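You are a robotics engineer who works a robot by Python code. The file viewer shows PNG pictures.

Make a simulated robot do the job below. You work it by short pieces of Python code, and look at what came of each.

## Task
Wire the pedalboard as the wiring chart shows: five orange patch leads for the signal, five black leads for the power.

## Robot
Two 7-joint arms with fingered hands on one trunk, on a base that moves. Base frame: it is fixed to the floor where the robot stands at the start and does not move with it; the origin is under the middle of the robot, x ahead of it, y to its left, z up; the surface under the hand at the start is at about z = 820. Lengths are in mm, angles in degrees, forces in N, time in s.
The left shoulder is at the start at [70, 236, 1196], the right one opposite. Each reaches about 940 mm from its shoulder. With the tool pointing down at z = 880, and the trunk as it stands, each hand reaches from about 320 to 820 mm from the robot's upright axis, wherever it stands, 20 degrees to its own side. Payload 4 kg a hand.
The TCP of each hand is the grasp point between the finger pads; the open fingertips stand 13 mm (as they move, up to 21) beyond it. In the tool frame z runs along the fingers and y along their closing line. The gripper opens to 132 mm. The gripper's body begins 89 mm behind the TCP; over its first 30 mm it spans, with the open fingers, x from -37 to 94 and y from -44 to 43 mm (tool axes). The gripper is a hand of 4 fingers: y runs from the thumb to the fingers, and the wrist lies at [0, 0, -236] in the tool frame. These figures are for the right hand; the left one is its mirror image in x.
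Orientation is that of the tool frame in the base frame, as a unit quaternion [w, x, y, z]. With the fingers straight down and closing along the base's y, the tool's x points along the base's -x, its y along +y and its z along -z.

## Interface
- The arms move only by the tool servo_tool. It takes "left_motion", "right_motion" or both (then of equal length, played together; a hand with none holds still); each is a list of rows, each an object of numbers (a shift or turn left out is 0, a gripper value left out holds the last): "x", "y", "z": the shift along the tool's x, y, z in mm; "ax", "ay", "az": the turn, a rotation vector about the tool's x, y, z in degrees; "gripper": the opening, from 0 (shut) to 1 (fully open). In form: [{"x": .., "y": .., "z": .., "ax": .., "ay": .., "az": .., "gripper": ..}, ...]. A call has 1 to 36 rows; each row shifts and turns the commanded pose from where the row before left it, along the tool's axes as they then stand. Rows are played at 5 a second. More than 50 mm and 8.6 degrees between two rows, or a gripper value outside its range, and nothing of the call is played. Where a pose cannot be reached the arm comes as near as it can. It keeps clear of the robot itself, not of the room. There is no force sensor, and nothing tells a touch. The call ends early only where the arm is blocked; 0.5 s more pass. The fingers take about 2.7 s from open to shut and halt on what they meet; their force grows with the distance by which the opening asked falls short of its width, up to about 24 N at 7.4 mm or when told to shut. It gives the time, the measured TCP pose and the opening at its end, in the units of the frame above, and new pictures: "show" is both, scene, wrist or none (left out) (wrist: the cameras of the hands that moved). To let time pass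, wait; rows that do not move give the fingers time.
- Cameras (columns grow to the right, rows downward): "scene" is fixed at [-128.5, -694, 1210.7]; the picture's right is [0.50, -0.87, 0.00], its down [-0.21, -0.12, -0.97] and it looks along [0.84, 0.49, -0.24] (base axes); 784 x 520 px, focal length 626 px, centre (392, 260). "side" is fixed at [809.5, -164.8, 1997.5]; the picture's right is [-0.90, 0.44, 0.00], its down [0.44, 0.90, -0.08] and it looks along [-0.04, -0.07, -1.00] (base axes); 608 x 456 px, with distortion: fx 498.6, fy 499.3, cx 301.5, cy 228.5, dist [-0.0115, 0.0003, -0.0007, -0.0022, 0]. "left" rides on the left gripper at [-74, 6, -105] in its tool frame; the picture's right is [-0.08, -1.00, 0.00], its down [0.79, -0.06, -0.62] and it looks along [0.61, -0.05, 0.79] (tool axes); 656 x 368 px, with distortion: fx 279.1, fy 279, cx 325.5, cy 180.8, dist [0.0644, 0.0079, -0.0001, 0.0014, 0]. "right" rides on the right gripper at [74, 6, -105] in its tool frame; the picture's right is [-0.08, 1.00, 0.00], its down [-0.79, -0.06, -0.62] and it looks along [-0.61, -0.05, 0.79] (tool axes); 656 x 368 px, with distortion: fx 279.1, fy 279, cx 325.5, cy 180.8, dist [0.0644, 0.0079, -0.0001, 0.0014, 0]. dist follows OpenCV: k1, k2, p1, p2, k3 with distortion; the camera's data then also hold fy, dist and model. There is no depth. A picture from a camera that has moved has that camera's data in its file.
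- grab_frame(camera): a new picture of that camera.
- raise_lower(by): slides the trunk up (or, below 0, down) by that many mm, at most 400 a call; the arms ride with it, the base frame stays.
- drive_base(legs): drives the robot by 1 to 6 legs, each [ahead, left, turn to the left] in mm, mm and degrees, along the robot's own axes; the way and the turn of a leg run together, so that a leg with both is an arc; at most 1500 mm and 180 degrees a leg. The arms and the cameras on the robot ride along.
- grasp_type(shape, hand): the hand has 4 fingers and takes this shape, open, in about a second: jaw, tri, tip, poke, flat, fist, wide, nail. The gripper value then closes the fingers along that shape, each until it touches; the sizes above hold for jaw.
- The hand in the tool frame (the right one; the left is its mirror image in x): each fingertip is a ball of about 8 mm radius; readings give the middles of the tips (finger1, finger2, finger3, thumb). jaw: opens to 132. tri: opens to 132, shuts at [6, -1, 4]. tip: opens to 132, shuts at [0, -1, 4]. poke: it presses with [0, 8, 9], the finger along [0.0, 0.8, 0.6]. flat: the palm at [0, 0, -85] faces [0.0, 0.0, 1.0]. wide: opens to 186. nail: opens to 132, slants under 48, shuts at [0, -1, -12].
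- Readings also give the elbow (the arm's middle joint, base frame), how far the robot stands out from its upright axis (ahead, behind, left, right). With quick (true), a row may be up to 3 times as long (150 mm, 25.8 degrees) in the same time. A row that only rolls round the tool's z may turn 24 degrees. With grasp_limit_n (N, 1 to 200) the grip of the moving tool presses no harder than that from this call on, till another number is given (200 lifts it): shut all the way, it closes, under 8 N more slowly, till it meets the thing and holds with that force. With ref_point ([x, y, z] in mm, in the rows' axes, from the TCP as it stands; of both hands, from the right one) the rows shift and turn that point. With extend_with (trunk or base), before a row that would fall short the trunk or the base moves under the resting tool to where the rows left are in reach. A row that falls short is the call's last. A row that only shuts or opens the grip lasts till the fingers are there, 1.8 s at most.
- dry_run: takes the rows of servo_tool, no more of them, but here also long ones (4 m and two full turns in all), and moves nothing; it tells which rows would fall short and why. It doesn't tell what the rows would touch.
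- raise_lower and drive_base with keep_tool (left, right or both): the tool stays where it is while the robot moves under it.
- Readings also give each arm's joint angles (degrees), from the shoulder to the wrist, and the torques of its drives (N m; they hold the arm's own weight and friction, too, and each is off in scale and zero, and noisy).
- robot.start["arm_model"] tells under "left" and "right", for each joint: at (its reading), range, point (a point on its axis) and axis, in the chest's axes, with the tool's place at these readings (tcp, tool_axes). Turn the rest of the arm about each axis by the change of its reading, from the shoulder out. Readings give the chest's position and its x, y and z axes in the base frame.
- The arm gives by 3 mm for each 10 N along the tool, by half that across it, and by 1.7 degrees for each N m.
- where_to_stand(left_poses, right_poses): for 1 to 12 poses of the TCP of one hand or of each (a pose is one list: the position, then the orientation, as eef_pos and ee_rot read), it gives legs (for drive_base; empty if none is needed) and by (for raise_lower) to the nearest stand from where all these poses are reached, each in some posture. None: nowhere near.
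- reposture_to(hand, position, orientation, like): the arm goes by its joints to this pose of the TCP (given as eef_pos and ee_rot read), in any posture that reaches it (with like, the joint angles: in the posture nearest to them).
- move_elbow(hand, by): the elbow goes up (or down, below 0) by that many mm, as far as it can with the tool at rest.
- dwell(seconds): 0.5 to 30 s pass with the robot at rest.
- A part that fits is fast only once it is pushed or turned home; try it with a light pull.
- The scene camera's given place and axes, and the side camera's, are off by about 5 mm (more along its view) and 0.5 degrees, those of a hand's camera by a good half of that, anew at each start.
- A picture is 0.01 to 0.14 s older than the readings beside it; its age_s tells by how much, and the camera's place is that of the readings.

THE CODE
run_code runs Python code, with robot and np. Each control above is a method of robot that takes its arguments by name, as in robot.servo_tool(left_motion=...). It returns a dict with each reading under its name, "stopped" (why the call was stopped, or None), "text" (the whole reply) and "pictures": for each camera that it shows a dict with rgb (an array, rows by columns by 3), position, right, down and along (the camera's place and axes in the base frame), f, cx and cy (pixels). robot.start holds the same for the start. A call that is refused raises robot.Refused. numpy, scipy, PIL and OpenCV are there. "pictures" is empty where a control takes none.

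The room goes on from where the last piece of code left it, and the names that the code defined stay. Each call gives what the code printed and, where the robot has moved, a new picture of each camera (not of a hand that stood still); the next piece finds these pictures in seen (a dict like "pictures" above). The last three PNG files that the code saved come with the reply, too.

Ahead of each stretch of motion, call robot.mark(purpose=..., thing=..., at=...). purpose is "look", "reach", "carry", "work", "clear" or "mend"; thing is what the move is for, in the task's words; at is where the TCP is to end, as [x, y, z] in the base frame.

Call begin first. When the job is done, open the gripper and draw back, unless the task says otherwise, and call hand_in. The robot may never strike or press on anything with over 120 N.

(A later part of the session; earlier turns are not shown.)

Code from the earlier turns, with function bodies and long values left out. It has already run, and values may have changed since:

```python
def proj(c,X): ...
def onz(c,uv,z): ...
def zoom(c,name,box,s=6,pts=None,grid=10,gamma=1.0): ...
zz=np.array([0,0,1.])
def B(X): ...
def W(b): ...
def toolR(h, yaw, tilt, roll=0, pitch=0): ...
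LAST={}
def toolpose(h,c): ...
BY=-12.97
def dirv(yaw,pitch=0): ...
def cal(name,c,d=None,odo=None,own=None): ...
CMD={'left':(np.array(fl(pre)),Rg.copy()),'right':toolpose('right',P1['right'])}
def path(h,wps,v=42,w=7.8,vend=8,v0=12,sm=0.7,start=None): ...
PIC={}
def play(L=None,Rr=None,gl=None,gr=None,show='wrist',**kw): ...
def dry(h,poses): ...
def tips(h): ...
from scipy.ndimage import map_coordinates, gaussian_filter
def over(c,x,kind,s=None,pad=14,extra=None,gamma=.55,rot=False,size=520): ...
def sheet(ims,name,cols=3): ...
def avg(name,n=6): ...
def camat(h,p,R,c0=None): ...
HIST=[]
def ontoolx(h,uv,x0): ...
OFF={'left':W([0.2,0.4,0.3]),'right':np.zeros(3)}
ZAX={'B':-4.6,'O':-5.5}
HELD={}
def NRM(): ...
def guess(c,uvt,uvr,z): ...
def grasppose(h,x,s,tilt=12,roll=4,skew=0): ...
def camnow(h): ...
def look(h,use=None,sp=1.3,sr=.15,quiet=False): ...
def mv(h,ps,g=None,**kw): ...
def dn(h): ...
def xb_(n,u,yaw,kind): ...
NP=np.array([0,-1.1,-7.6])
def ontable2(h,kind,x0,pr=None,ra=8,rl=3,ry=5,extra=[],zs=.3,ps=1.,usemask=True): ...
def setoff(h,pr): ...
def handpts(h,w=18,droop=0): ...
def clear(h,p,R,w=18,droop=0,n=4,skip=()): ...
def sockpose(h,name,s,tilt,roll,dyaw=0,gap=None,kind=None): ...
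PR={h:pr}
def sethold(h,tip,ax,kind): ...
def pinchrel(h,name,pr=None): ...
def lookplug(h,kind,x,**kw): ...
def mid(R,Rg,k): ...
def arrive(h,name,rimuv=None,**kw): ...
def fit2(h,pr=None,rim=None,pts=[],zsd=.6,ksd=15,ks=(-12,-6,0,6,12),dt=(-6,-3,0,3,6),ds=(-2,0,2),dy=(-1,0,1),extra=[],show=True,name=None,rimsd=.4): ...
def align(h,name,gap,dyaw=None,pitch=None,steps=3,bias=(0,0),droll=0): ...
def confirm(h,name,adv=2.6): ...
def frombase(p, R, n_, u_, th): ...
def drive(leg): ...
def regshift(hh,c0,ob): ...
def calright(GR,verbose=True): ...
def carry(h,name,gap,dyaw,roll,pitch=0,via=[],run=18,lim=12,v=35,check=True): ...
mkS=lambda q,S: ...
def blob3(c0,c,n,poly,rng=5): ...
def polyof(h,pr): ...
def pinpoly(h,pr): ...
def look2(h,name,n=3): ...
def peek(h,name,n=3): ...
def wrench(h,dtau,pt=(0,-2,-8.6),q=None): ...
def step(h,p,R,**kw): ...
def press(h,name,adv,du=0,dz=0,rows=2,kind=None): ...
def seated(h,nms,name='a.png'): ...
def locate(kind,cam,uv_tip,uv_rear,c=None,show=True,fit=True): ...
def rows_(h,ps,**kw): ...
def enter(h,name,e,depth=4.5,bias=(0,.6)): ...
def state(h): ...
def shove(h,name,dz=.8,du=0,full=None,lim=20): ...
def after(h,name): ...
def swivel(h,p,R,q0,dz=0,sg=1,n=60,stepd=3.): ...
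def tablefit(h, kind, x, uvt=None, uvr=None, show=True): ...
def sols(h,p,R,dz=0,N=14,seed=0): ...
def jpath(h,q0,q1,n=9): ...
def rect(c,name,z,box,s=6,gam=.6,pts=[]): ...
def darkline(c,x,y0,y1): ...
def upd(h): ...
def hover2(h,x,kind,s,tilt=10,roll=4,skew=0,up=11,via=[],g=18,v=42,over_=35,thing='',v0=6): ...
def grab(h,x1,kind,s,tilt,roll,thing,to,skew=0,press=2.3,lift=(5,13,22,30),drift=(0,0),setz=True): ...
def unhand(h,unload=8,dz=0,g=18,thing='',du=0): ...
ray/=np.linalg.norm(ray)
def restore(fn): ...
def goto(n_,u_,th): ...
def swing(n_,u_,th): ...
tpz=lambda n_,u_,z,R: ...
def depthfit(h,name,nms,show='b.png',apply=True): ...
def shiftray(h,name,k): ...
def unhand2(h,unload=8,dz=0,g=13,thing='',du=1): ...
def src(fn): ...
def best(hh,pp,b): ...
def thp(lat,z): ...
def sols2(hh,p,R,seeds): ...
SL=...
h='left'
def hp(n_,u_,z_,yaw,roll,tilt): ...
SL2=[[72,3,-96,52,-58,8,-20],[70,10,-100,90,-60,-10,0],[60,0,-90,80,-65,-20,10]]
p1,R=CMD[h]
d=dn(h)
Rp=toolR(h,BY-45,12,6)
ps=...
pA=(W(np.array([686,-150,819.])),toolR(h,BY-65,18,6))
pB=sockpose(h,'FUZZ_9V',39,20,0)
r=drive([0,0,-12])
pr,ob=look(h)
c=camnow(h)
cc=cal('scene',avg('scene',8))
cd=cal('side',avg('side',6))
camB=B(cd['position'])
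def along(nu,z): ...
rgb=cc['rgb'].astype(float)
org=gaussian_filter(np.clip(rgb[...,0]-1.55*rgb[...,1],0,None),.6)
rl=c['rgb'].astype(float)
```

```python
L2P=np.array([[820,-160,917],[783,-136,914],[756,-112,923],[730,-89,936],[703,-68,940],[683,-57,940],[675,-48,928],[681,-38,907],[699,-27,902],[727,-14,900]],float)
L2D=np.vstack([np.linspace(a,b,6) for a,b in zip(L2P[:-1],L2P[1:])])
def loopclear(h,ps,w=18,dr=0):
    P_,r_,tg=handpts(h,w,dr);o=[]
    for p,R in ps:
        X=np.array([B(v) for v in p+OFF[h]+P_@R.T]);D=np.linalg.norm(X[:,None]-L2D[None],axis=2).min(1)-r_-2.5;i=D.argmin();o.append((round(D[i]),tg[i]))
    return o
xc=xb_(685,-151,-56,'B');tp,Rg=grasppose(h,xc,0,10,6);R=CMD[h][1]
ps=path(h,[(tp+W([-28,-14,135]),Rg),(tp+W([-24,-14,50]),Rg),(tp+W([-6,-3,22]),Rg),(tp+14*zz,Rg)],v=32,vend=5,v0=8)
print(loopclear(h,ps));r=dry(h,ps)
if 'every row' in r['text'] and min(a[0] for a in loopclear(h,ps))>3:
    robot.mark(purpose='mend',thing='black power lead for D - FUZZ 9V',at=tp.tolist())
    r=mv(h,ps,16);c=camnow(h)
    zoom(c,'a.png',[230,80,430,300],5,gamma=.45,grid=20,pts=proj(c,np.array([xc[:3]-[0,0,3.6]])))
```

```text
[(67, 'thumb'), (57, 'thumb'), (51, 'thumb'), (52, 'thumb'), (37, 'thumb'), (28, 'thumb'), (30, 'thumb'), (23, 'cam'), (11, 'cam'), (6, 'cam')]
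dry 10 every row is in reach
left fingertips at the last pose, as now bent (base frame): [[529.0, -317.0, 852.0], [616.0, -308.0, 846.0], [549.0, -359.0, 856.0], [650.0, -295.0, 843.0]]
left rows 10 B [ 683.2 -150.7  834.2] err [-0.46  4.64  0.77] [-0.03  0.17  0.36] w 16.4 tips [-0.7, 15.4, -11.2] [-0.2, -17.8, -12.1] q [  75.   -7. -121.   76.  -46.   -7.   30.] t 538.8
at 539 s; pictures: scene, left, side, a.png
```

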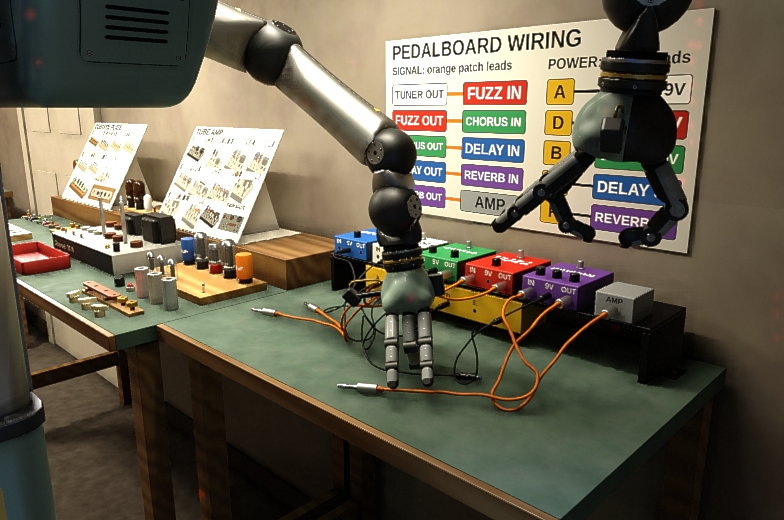

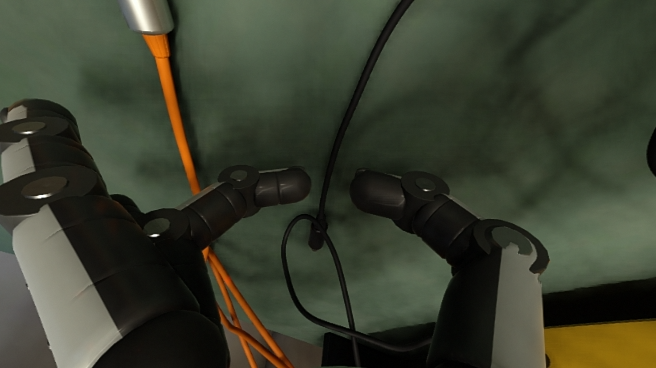

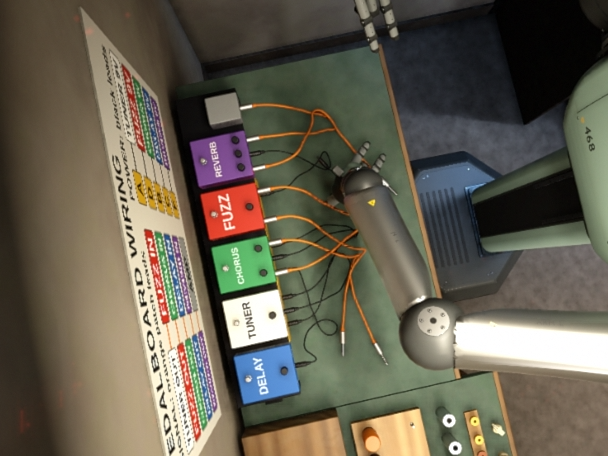

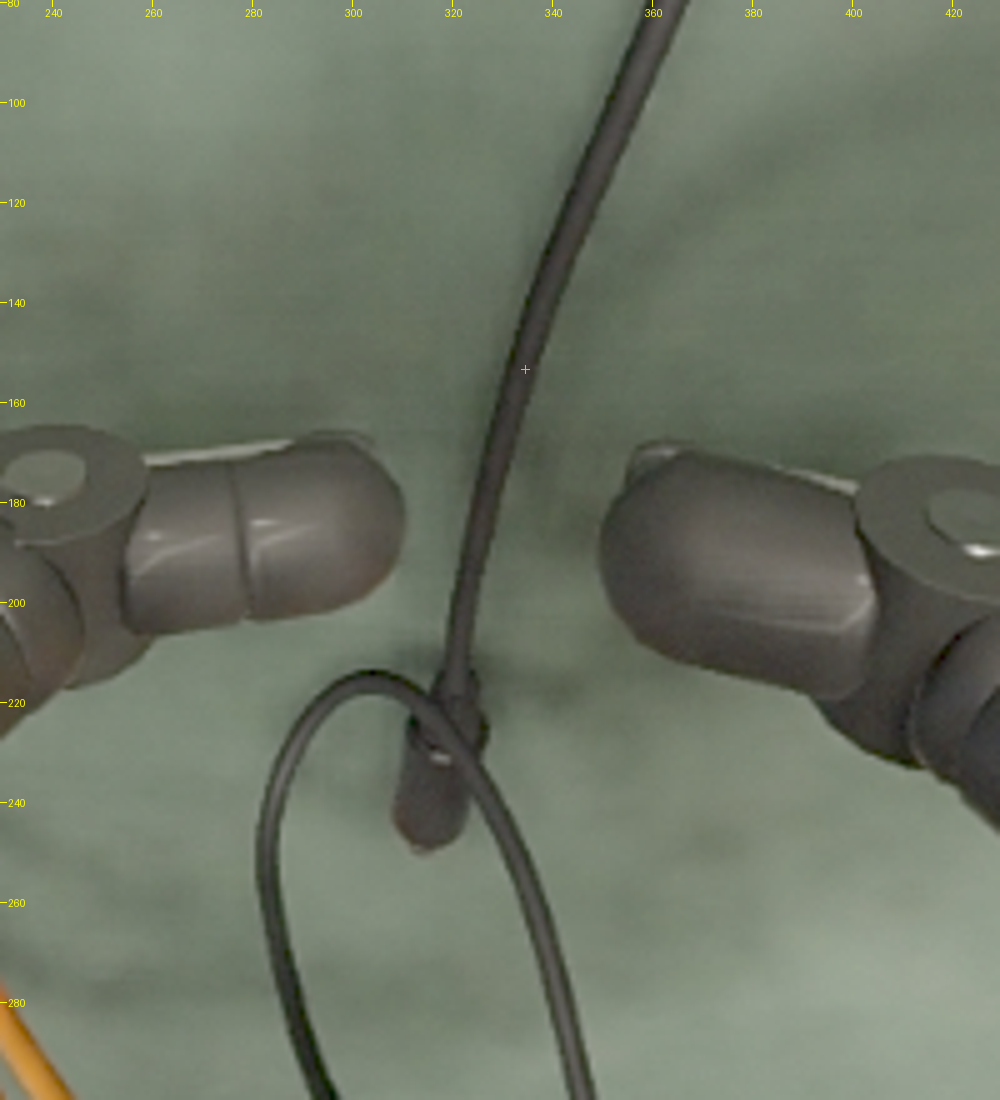

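```python
OFF[h][2]=(LAST[h+'_eef_pos'][2]+toolpose(h,HIST[-1][1])[0][2])/2-CMD[h][0][2];print(OFF[h])
tp,Rg=grasppose(h,xc,0,10,6);tp=tp-[0,0,2.3]
robot.mark(purpose='mend',thing='black power lead for D - FUZZ 9V',at=tp.tolist())
play(L=path(h,[(tp,Rg)],v=6,vend=2,v0=4));r=play(L=[(tp,Rg)],gl=.3,grasp_limit_n=12);print(tips(h))
Ra=toolR(h,BY-54,10,6)
ps=[(tp+W([-1,1,5]),Rg),(tp+W([-6,6,9]),Rg),(tp+W([-15,13,11]),Ra),(tp+W([-24,20,12]),Ra)]
print(loopclear(h,ps,0));r=mv(h,ps);print(tips(h))
zoom(camnow(h),'a.png',[230,80,430,300],5,gamma=.45,grid=20)
```

```text
[0.96170836 2.0410322  1.28687383]
left rows 5 B [ 685.1 -152.6  818. ] err [1.38 2.76 2.54] [ 0.07 -0.08  0.33] w 17.4 tips [-0.7, 15.4, -11.2] [0.3, -16.9, -13.6] q [  73.   -8. -122.   73.  -45.   -7.   28.] t 540.3
left rows 1 B [ 685.7 -154.9  819. ] err [1.96 0.49 3.56] [-0.08  0.02  0.25] w 0.0 tips [0.1, 4.3, -9.2] [0.4, -9.8, -12.1] q [  73.   -8. -122.   73.  -45.   -7.   28.] t 541.6
[[-23.1 102.9 -12.3]
 [  0.1   4.3  -9.2]
 [ 23.4  99.1  -9. ]
 [  0.4  -9.8 -12.1]]
[(6, 'palm'), (6, 'palm'), (7, 'palm'), (8, 'palm')]
left rows 4 B [ 658.7 -133.4  828. ] err [-1.05  1.92  0.55] [0.07 0.27 0.32] w 0.0 tips [-0.1, 4.0, -8.9] [0.0, -10.0, -13.4] q [  74.   -4. -121.   82.  -46.  -13.   33.] t 543.0
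[[-22.7  84.4   1.4]
 [ -0.1   4.   -8.9]
 [ 23.2  84.7   1.3]
 [  0.  -10.  -13.4]]
at 543 s; pictures: scene, left, side, a.png
```

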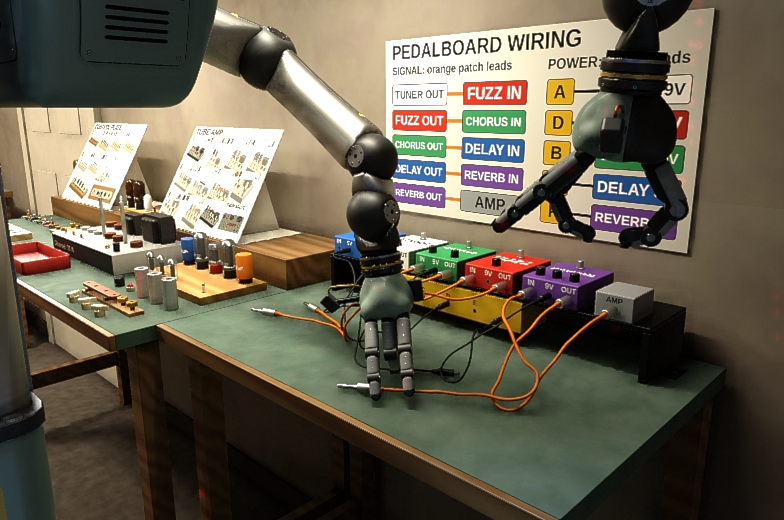

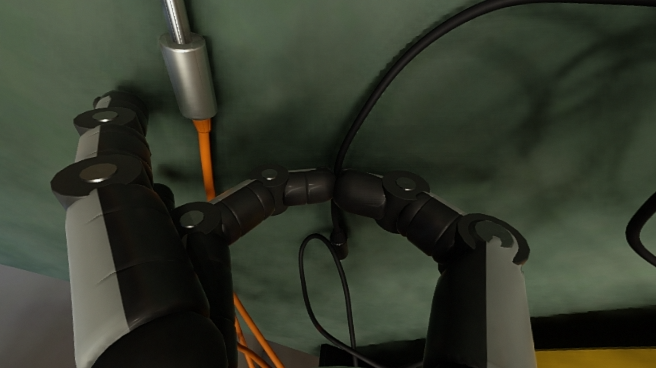

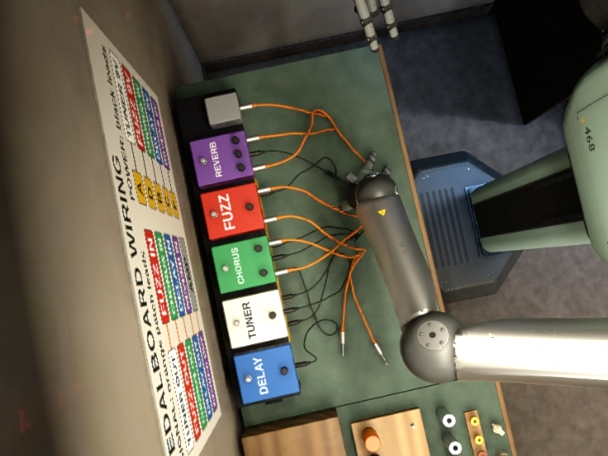

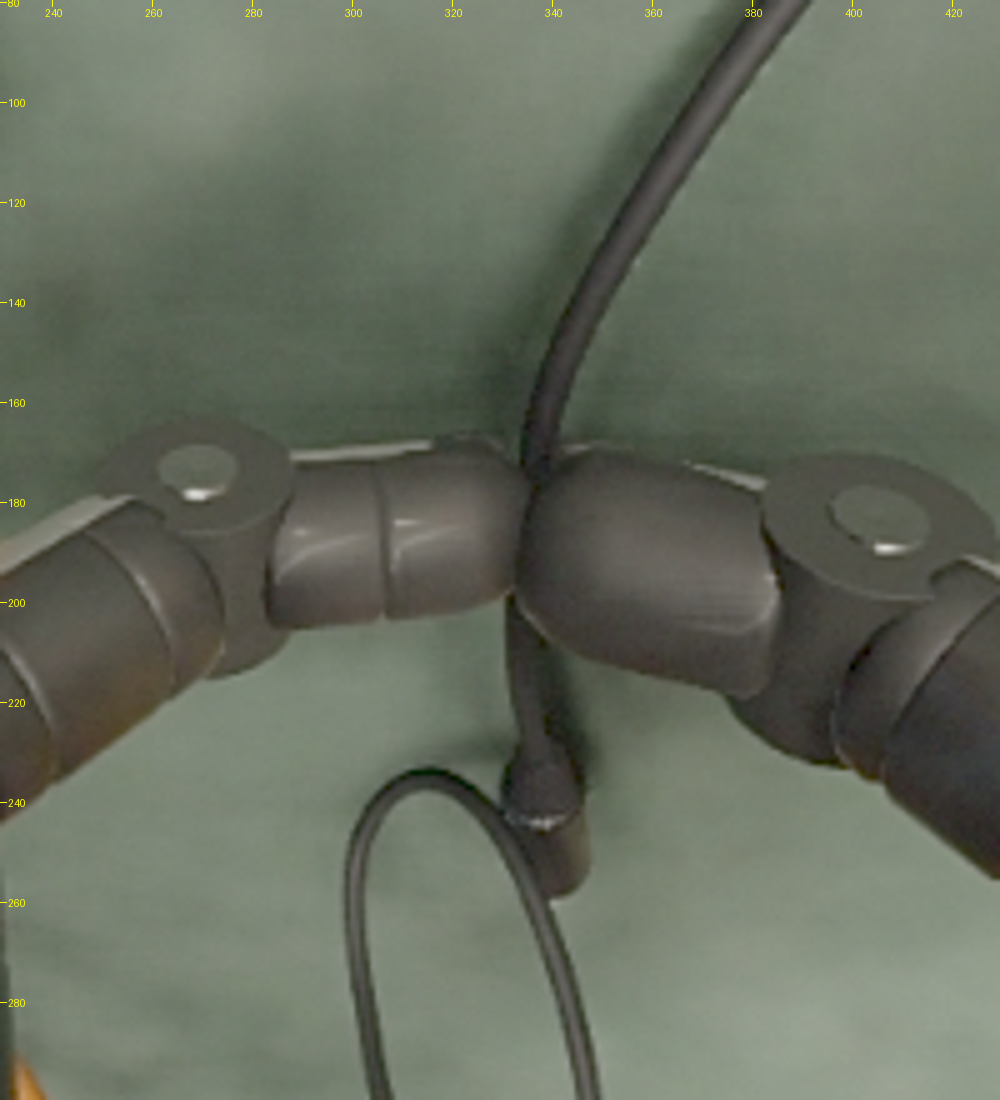

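```python
p,R=CMD[h]
ps=path(h,[(p+W([-18,11,2]),toolR(h,BY-48,10,6)),(p+W([-38,22,1]),toolR(h,BY-42,10,6))],v=11,vend=4,v0=6)
print(loopclear(h,ps,0));r=mv(h,ps)
cc=cal('scene',avg('scene',6))
sheet([zoom(camnow(h),None,[230,100,430,340],4,gamma=.45,grid=20),zoom(cc,None,[380,310,520,420],7,gamma=.55,grid=20)],'a.png')
```

```text
[(10, 'palm'), (17, 'palm'), (25, 'thumb'), (25, 'palm'), (24, 'palm'), (24, 'palm')]
left rows 6 B [ 621.9 -110.8  829.1] err [0.23 2.53 0.62] [-0.01  0.24  0.22] w 0.0 tips [-0.1, 4.0, -8.9] [0.0, -10.0, -13.4] q [  71.    0. -119.   92.  -49.  -23.   48.] t 544.6
at 545 s; pictures: scene, left, side, a.png
```

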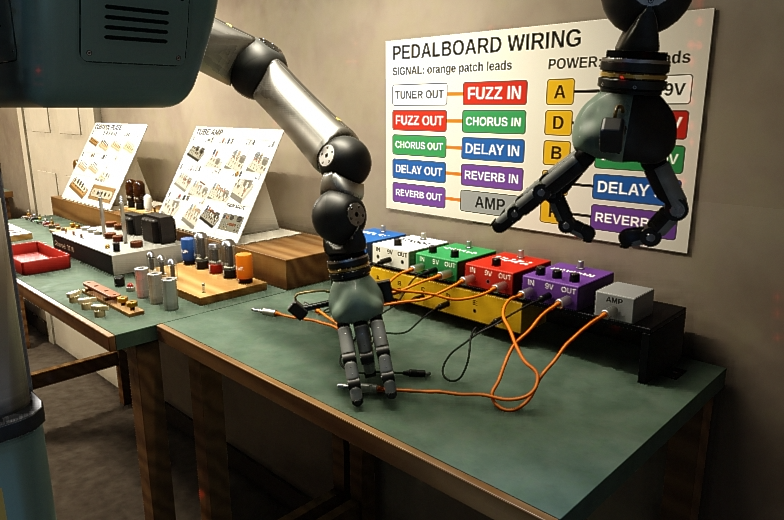

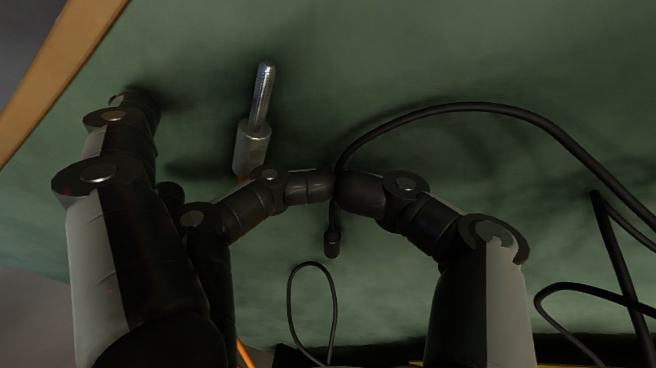

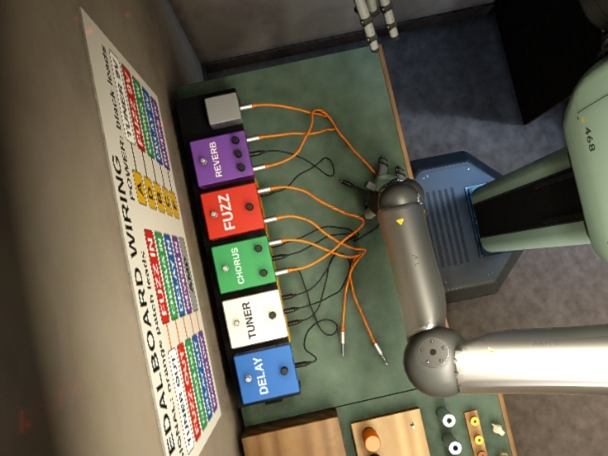

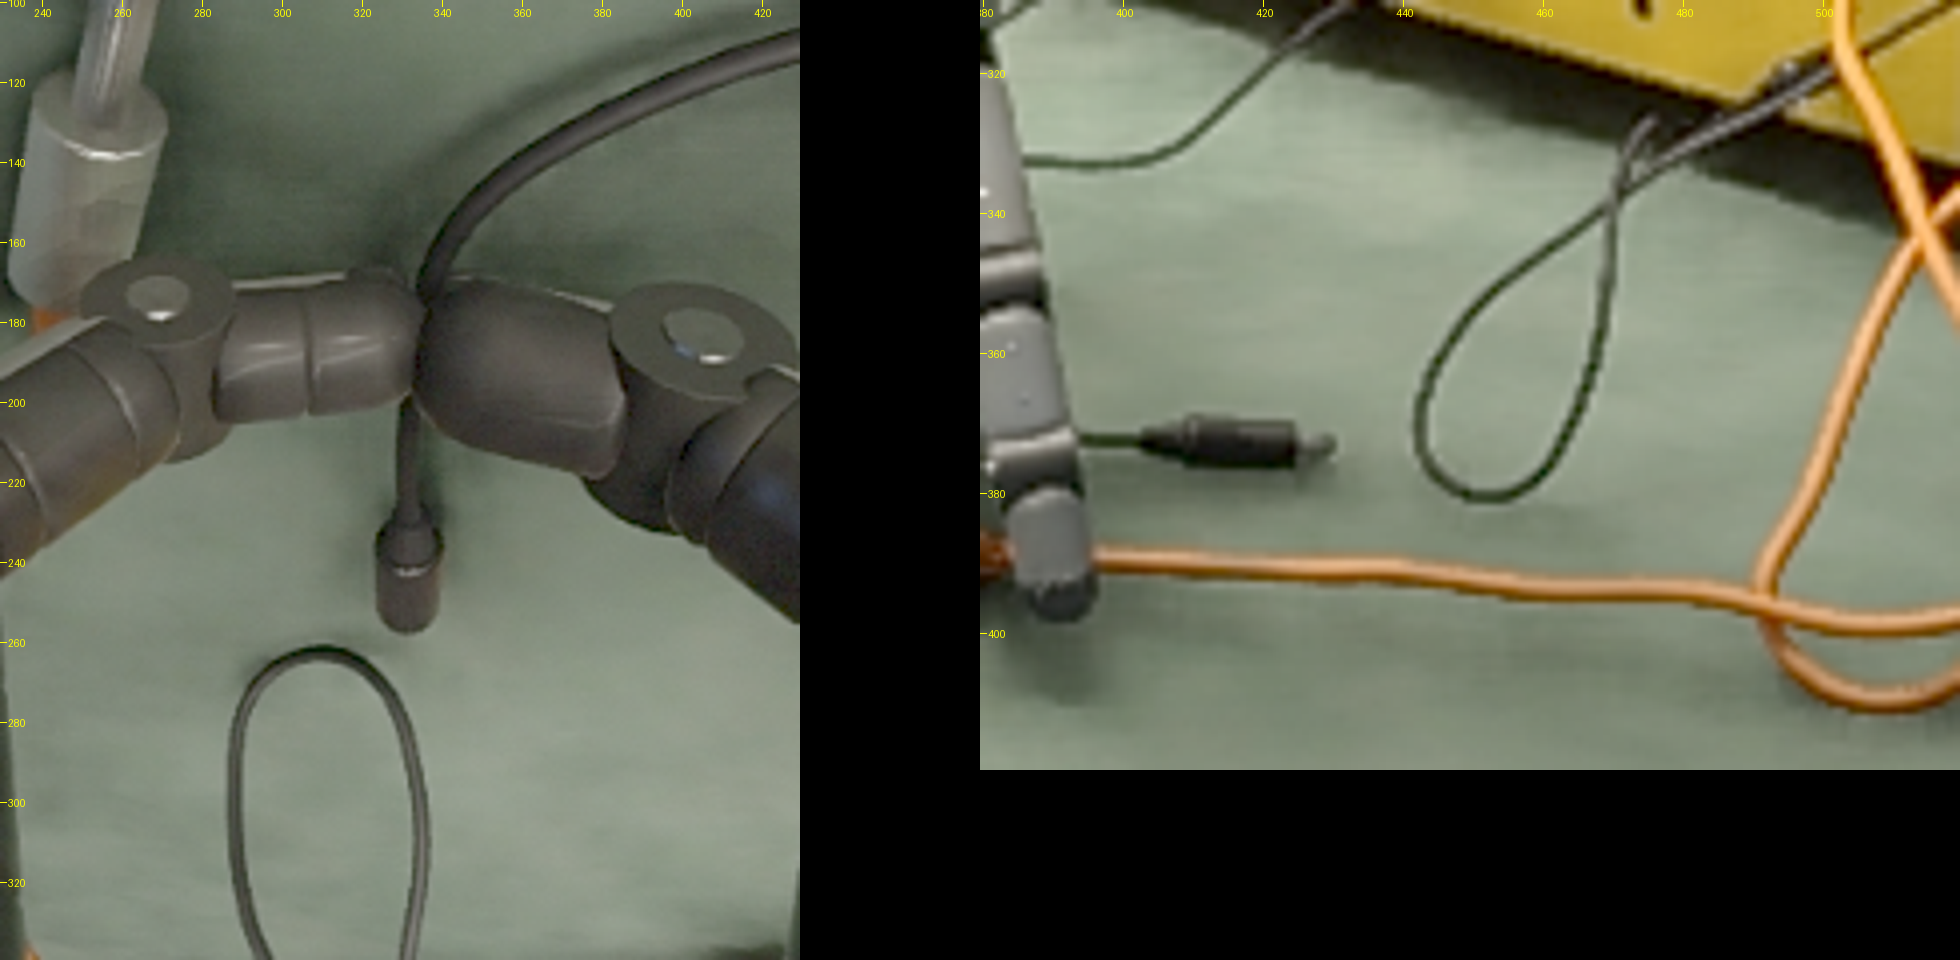

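```python
p,R=CMD[h]
robot.mark(purpose='mend',thing='black power lead for D - FUZZ 9V',at=p.tolist())
r=play(L=[(p,R)]*4,grasp_limit_n=4,show='none');print(tips(h),r['left_gripper_width'],r['clock'])
```

```text
[[-23.2  89.7  -2.3]
 [  0.8   4.   -9. ]
 [ 23.1  88.3  -2.5]
 [  0.7 -10.7 -12.2]] 0.0 545.5
at 546 s; pictures: scene, side
```

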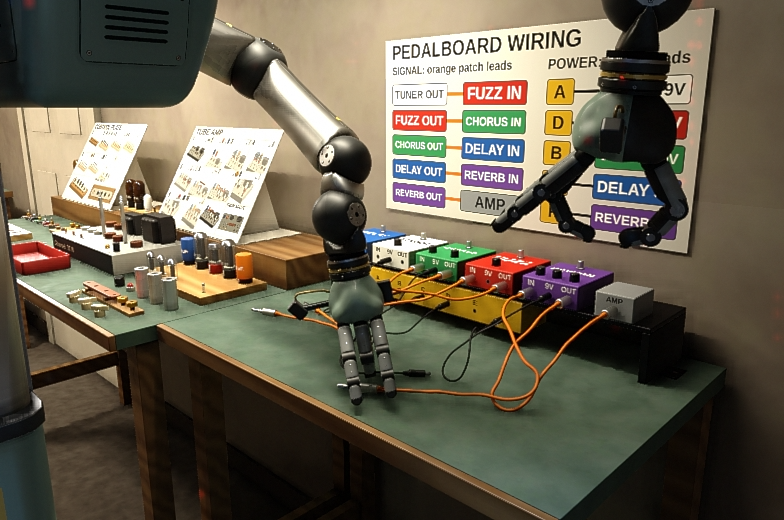

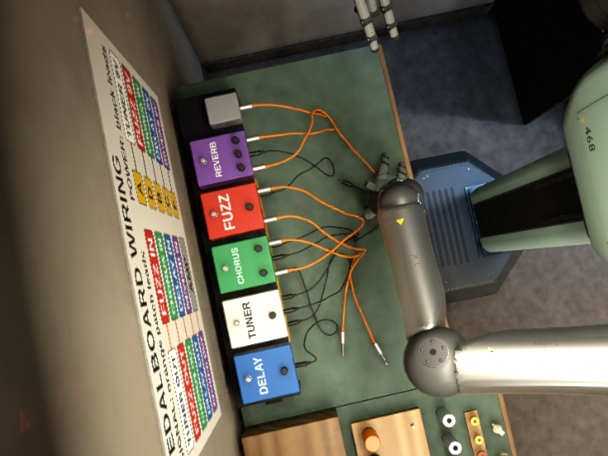

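```python
c=camnow(h);a,yw=guess(c,(331.5,260),(332,228),826.4);print(B(a),yw-BY)
rear=onz(c,[(332,228)],827.5)[0];print(B(rear))
yw=BY-42;xk=np.r_[rear+41.5*dirv(yw),yw,0];xk[2]=826.4
p,R=CMD[h];tp,Rg=grasppose(h,xk,37,20,6)
robot.mark(purpose='mend',thing='black power lead for D - FUZZ 9V',at=tp.tolist())
play(L=[(p,R)],gl=17,show='none',grasp_limit_n=12)
ps=path(h,[(p+[0,0,8]+W([8,-7,0]),mid(R,Rg,.25)),(tp+16*zz,Rg),(tp+13*zz,Rg)],v=14,vend=4,v0=6)
print(loopclear(h,ps),clear(h,tp+OFF[h],Rg,n=3));r=mv(h,ps,17)
x1=tablefit(h,'B',xk)
```

```text
[ 701.03307039 -168.65706234  826.4       ] -37.21251860045456
[ 665.90047243 -141.86051546  827.5       ]
[(24, 'palm'), (26, 'thumb'), (26, 'thumb'), (27, 'palm'), (25, 'palm'), (24, 'palm'), (24, 'palm')] [(('table', 'idleR'), 4.5), (('table', 'idleF'), 20.1), (('table', 'cam'), 57.0)]
left rows 7 B [ 669.6 -148.9  830.4] err [ 0.14  1.26 -0.77] [ 0.04  0.29 -0.01] w 17.4 tips [0.2, 16.4, -11.1] [-0.3, -19.3, -13.4] q [  71.   -0. -120.   88.  -39.  -28.   41.] t 548.4
fit tip [ 693.8 -166.5  826.3] yaw -38.1 pitch -0.2 [] sd [0.4 0.6 0.4 0.7 0.9] [(82, 0.29)]
[ 693.8 -166.5  826.3] -38.1 shift [-2.9  3.1 -0.1]
at 548 s; pictures: scene, left, side, b.png
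```

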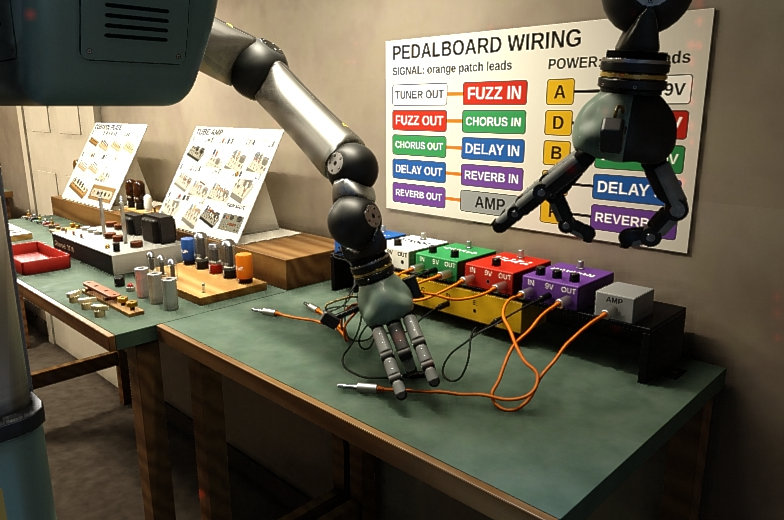

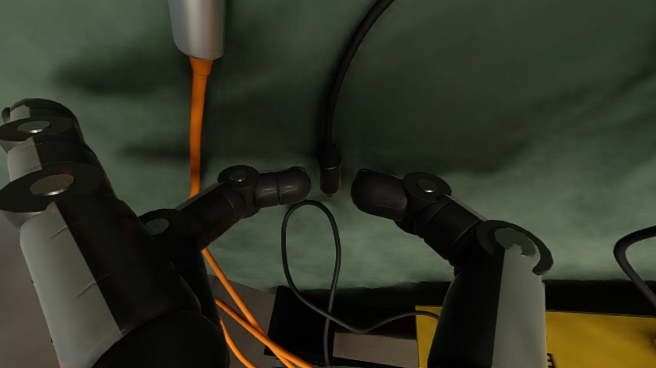

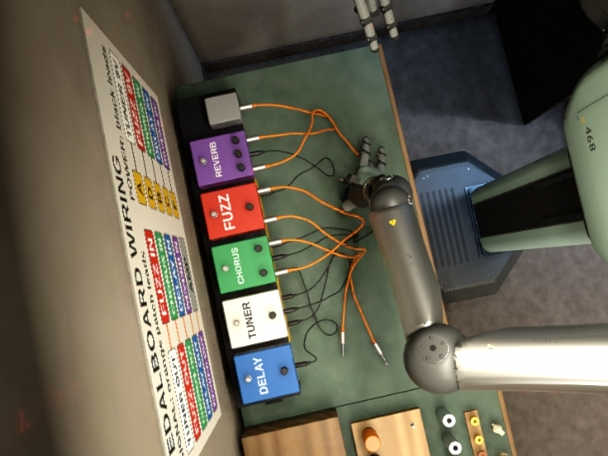

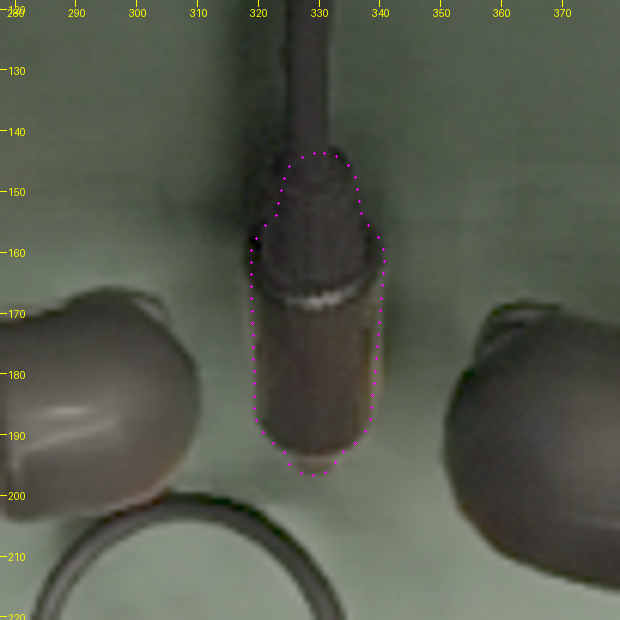

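```python
OFF[h][2]=(LAST[h+'_eef_pos'][2]+toolpose(h,HIST[-1][1])[0][2])/2-CMD[h][0][2];print(OFF[h])
OFF[h][2]=max(OFF[h][2],.3)
tp,Rg=grasppose(h,x1,35.5,20,6);tp=tp-[0,0,2.3];p,R=CMD[h]
robot.mark(purpose='mend',thing='black power lead for D - FUZZ 9V',at=tp.tolist())
play(L=path(h,[(np.r_[tp[:2],tp[2]+11],Rg),(tp,Rg)],v=6,w=3,vend=2,v0=4));A1=PIC[h]
r=play(L=[(tp,Rg)],gl=1.5,grasp_limit_n=12);A2=PIC[h];print(tips(h))
robot.mark(purpose='mend',thing='black power lead to FUZZ 9V',at=(tp+22*zz).tolist())
r=mv(h,[(tp+k*zz+W([-.15*k,0,0]),Rg) for k in(4,10,16,22)]);print(tips(h))
sheet([zoom(a,None,[285,135,375,245],6,gamma=.4) for a in(A1,A2,PIC[h])],'a.png')
```

```text
[ 0.96170836  2.0410322  -1.04614718]
left rows 5 B [ 665.8 -147.7  820.1] err [-0.51  2.09  3.27] [ 0.01  0.05 -0.02] w 17.9 tips [0.2, 16.4, -11.1] [0.0, -17.9, -14.5] q [  69.   -1. -120.   86.  -39.  -30.   44.] t 549.8
left rows 1 B [ 666.3 -148.   819.4] err [-0.07  1.87  2.56] [-0.01  0.08 -0.01] w 6.1 tips [0.2, 8.6, -11.1] [0.7, -12.6, -12.9] q [  69.   -1. -120.   86.  -39.  -30.   44.] t 551.1
[[-22.9  96.   -7.4]
 [  0.2   8.6 -11.1]
 [ 22.8  98.2  -8.5]
 [  0.7 -12.6 -12.9]]
left rows 4 B [ 663.5 -149.   837.6] err [ 0.43  0.79 -1.26] [-0.07  0.21  0.01] w 3.7 tips [0.7, 10.0, -9.7] [0.7, -12.6, -12.9] q [  71.   -0. -119.   90.  -42.  -31.   47.] t 552.3
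[[-23.1  78.9   2.6]
 [  0.7  10.   -9.7]
 [ 23.7  81.4   1.7]
 [  0.7 -12.6 -12.9]]
at 552 s; pictures: scene, left, side, a.png
```

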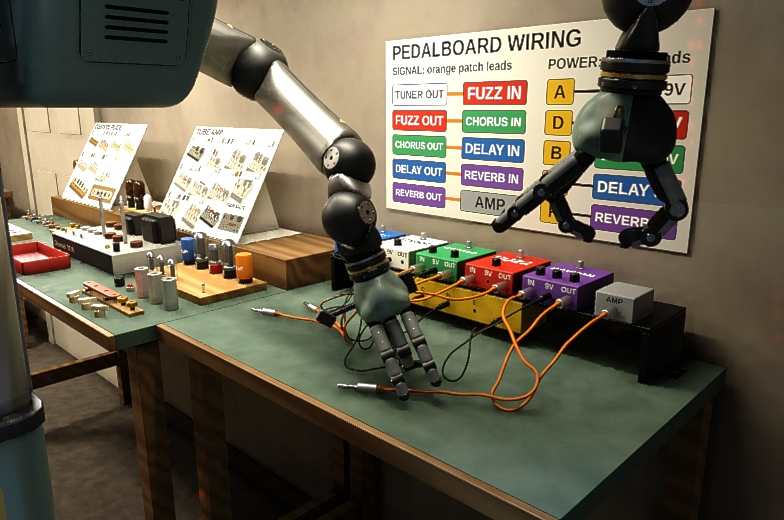

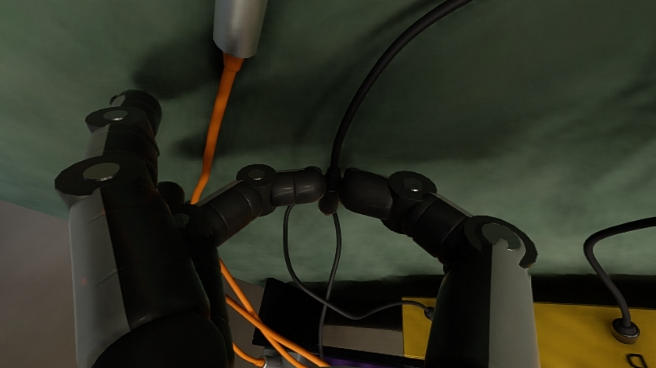

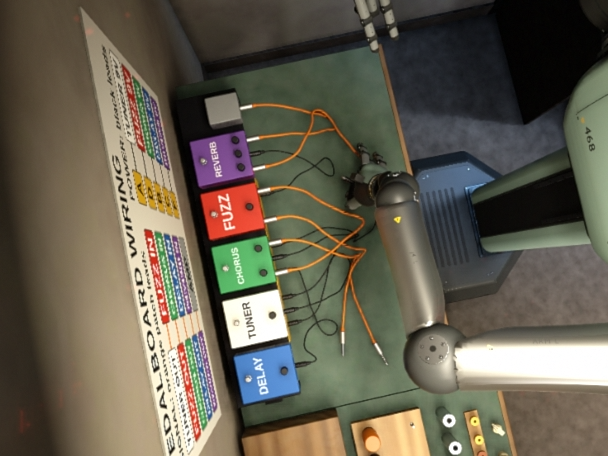

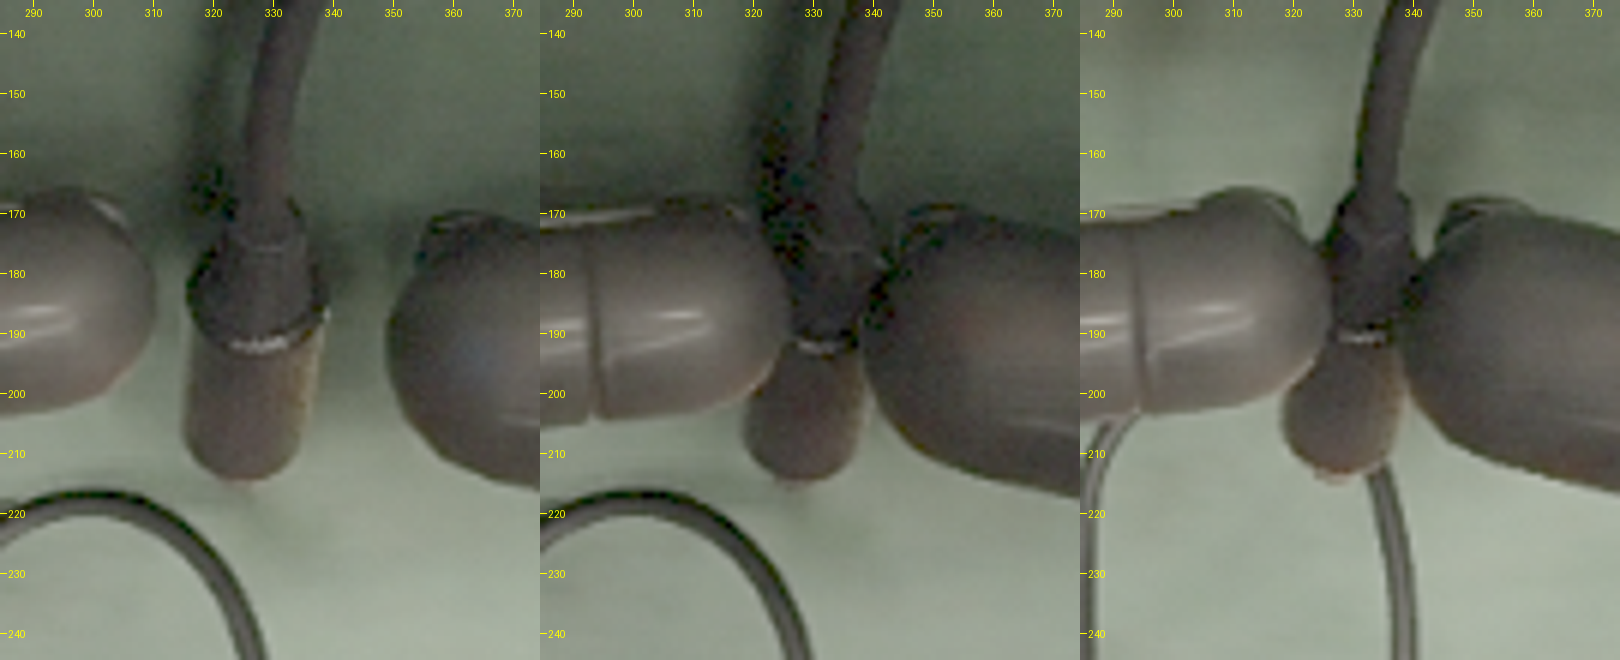

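```python
avg(h,6);PR[h]=(CMD[h][0]+OFF[h],CMD[h][1]);ZAX['B']=-7.6
sethold(h,[31,-1.5,5],[-1.4,-7.6],'B')
x=fit2(h,rim=(331,190.8),ks=(-4,0,4),dt=(-6,-3,0,3,6),ds=(-2,0,2),dy=(-1,0,1),zsd=1.,ksd=6,rimsd=.5)
print(B(x[:3]),x[3]-BY,x[4])
```

```text
fit tip [ 689.1 -164.8  846.7] yaw -37.9 pitch 0.9 [] sd [0.9 1.1 0.7 0.5 0.7] [(45, 0.2)]
 in hand: tip [31.6 -1.5  3.2] s 33.4 axis [-1.4 -7.7] tilt 19.0 skew -0.1 priors [-0.1 -0.2 -0.   0.1]
[ 689.12951312 -164.81171768  846.72467423] -37.88565016942662 0.9498440877296356
at 552 s; pictures: a.png
```

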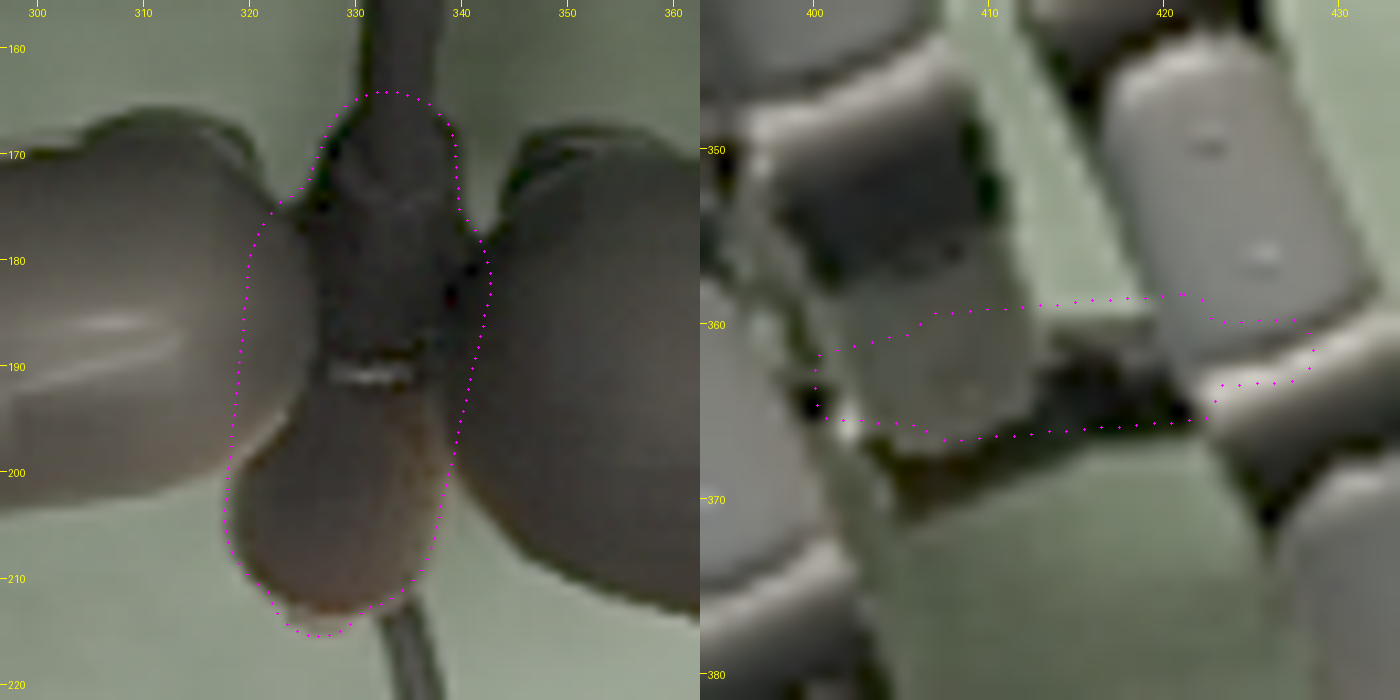

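```python
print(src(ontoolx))
pc=HIST[126][1]
zoom(pc,'a.png',[150,150,520,260],4.5,gamma=.45,grid=10)
cz=camat(h,np.zeros(3),np.eye(3))
def tx(uv,x_):
    d=ray(cz,np.array([uv],float))[0];o=cz['position'];return (o+d*(x_-o[0])/d[0]).round(1)
for nm,uv,xs in[('finger DIP',(264,173.5),(-7,-8.5,-10)),('thumb IP',(406.5,183.5),(-8.5,-10,-11.5)),('finger PIP',(185,218),(-8,-10))]:
    print(nm,[tx(uv,x_) for x_ in xs])
print(cz['position'])
```

```text
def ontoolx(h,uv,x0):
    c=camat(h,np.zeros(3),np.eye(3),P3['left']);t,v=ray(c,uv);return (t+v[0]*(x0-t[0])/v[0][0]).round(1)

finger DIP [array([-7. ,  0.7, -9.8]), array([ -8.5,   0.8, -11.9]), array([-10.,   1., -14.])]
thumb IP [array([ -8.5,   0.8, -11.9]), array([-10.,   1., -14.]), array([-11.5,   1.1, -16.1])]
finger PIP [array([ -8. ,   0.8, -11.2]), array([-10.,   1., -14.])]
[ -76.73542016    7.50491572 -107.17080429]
at 552 s; pictures: a.png
```

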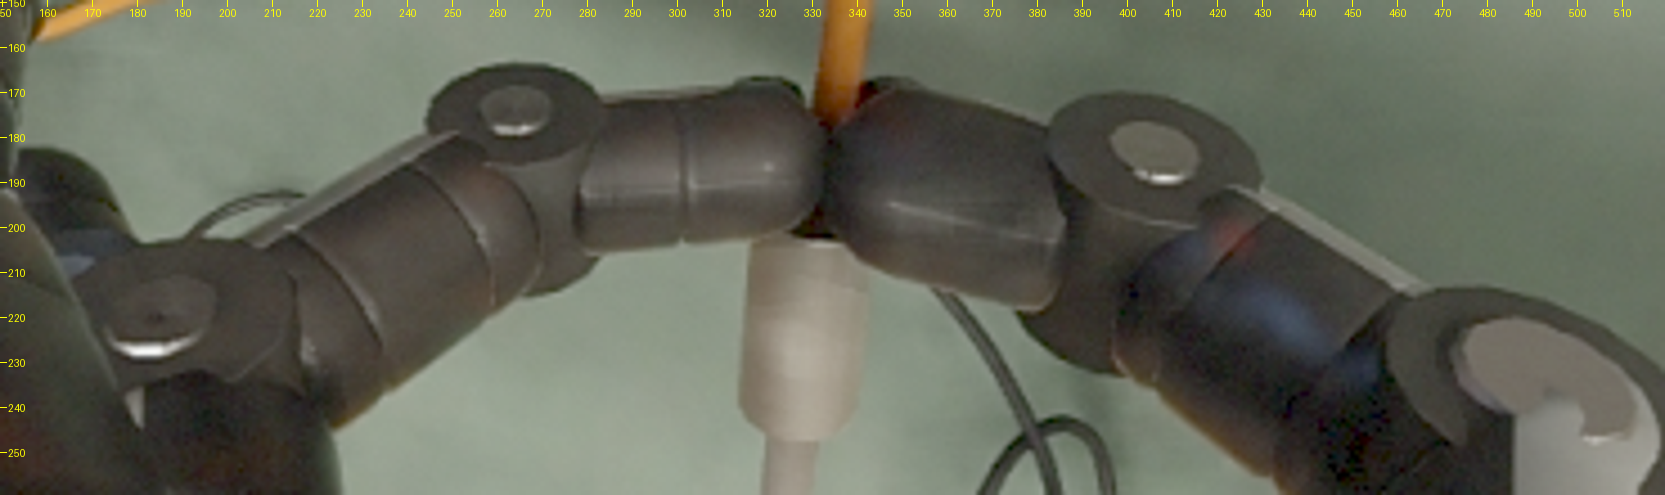

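```python
for nm,u1,u2 in[('finger DIP',(264,173.5),(269,204.5)),('thumb IP',(406.5,183.5),(398,219.5))]:
    for a in(7,8,9,10,11): print(nm,a,ontoolx(h,u1,-a),ontoolx(h,u2,a))
print(ontoolx(h,(244.5,174),-9),ontoolx(h,(284,174),-9),ontoolx(h,(382.5,181),-10.5),ontoolx(h,(430,187),-10.5))
```

```text
finger DIP 7 [ -7.   27.1 -15.4] [  7.   25.2 -18.7]
finger DIP 8 [ -8.   26.8 -16.7] [  8.   25.5 -17.7]
finger DIP 9 [ -9.   26.6 -18. ] [  9.   25.7 -16.6]
finger DIP 10 [-10.   26.3 -19.3] [ 10.   25.9 -15.6]
finger DIP 11 [-11.   26.  -20.6] [ 11.   26.1 -14.5]
thumb IP 7 [ -7.  -31.6 -16.5] [  7.  -29.9 -23.6]
thumb IP 8 [ -8.  -31.1 -17.8] [  8.  -30.4 -22.6]
thumb IP 9 [ -9.  -30.5 -19.1] [  9.  -30.8 -21.6]
thumb IP 10 [-10.  -30.  -20.4] [ 10.  -31.2 -20.6]
thumb IP 11 [-11.  -29.4 -21.7] [ 11.  -31.7 -19.6]
[ -9.   33.9 -19.1] [ -9.   18.7 -17.6] [-10.5 -20.3 -20.3] [-10.5 -38.5 -22.4]
at 552 s; pictures: none, as the robot has not moved
```

```python
p,R=CMD[h];g=tp+Rg@NP;d=R@HELD[h][1];d[2]=0;d/=np.linalg.norm(d)
Rk=toolR(h,x1[3]-6,20,6);tk=g-5.2*d-Rk@NP
robot.mark(purpose='mend',thing='black power lead for D - FUZZ 9V',at=tk.tolist())
play(L=[(tp+[0,0,14]+W([-2,0,0]),Rg),(tp+[0,0,6],Rg),(tp+[0,0,2.0],Rg)],show='none')
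play(L=[(tp+[0,0,2.0],Rg)],gl=12,show='none')
r=mv(h,[((tp+tk)/2+[0,0,2.0],mid(Rg,Rk,.5)),(tk+[0,0,1.0],Rk),(tk,Rk)]);print(tips(h))
avg(h,5);c=camnow(h);g2=CMD[h][0]+OFF[h]+Rk@NP
xs=np.r_[g2+38.7*d,x1[3],0];pr=(CMD[h][0]+OFF[h],Rk)
xs,c=ontable2(h,'B',xs,pr,ra=4,rl=2,ry=4,zs=.5)
tt=Rk.T@(xs[:3]-pr[0]);dd=Rk.T@dirv(xs[3],xs[4]);print('s',tt[0]/dd[0],'axis',(tt-dd*tt[0]/dd[0]).round(1),'skew',np.degrees(np.arcsin(dd[1])))
over(c,xs,'B',size=700,pad=16,gamma=.4).save('a.png')
```

```text
left rows 3 B [ 662.3 -146.3  820.9] err [0.36 0.4  4.02] [-0.03 -0.02  0.08] w 13.2 tips [-0.3, 13.7, -10.2] [-0.1, -16.0, -12.7] q [  71.   -0. -122.   88.  -37.  -28.   39.] t 555.6
[[-23.  103.4 -13.3]
 [ -0.3  13.7 -10.2]
 [ 22.6  99.3 -10.2]
 [ -0.1 -16.  -12.7]]
fit tip [ 692.7 -166.6  824.1] yaw -40.6 pitch 0.1 [] sd [0.7 0.9 0.5 0.6 0.9] [(72, 0.26)]
s 39.813705824297614 axis [ 0.  -2.1 -7.6] skew -3.512083886431751
at 556 s; pictures: scene, left, side, a.png
```

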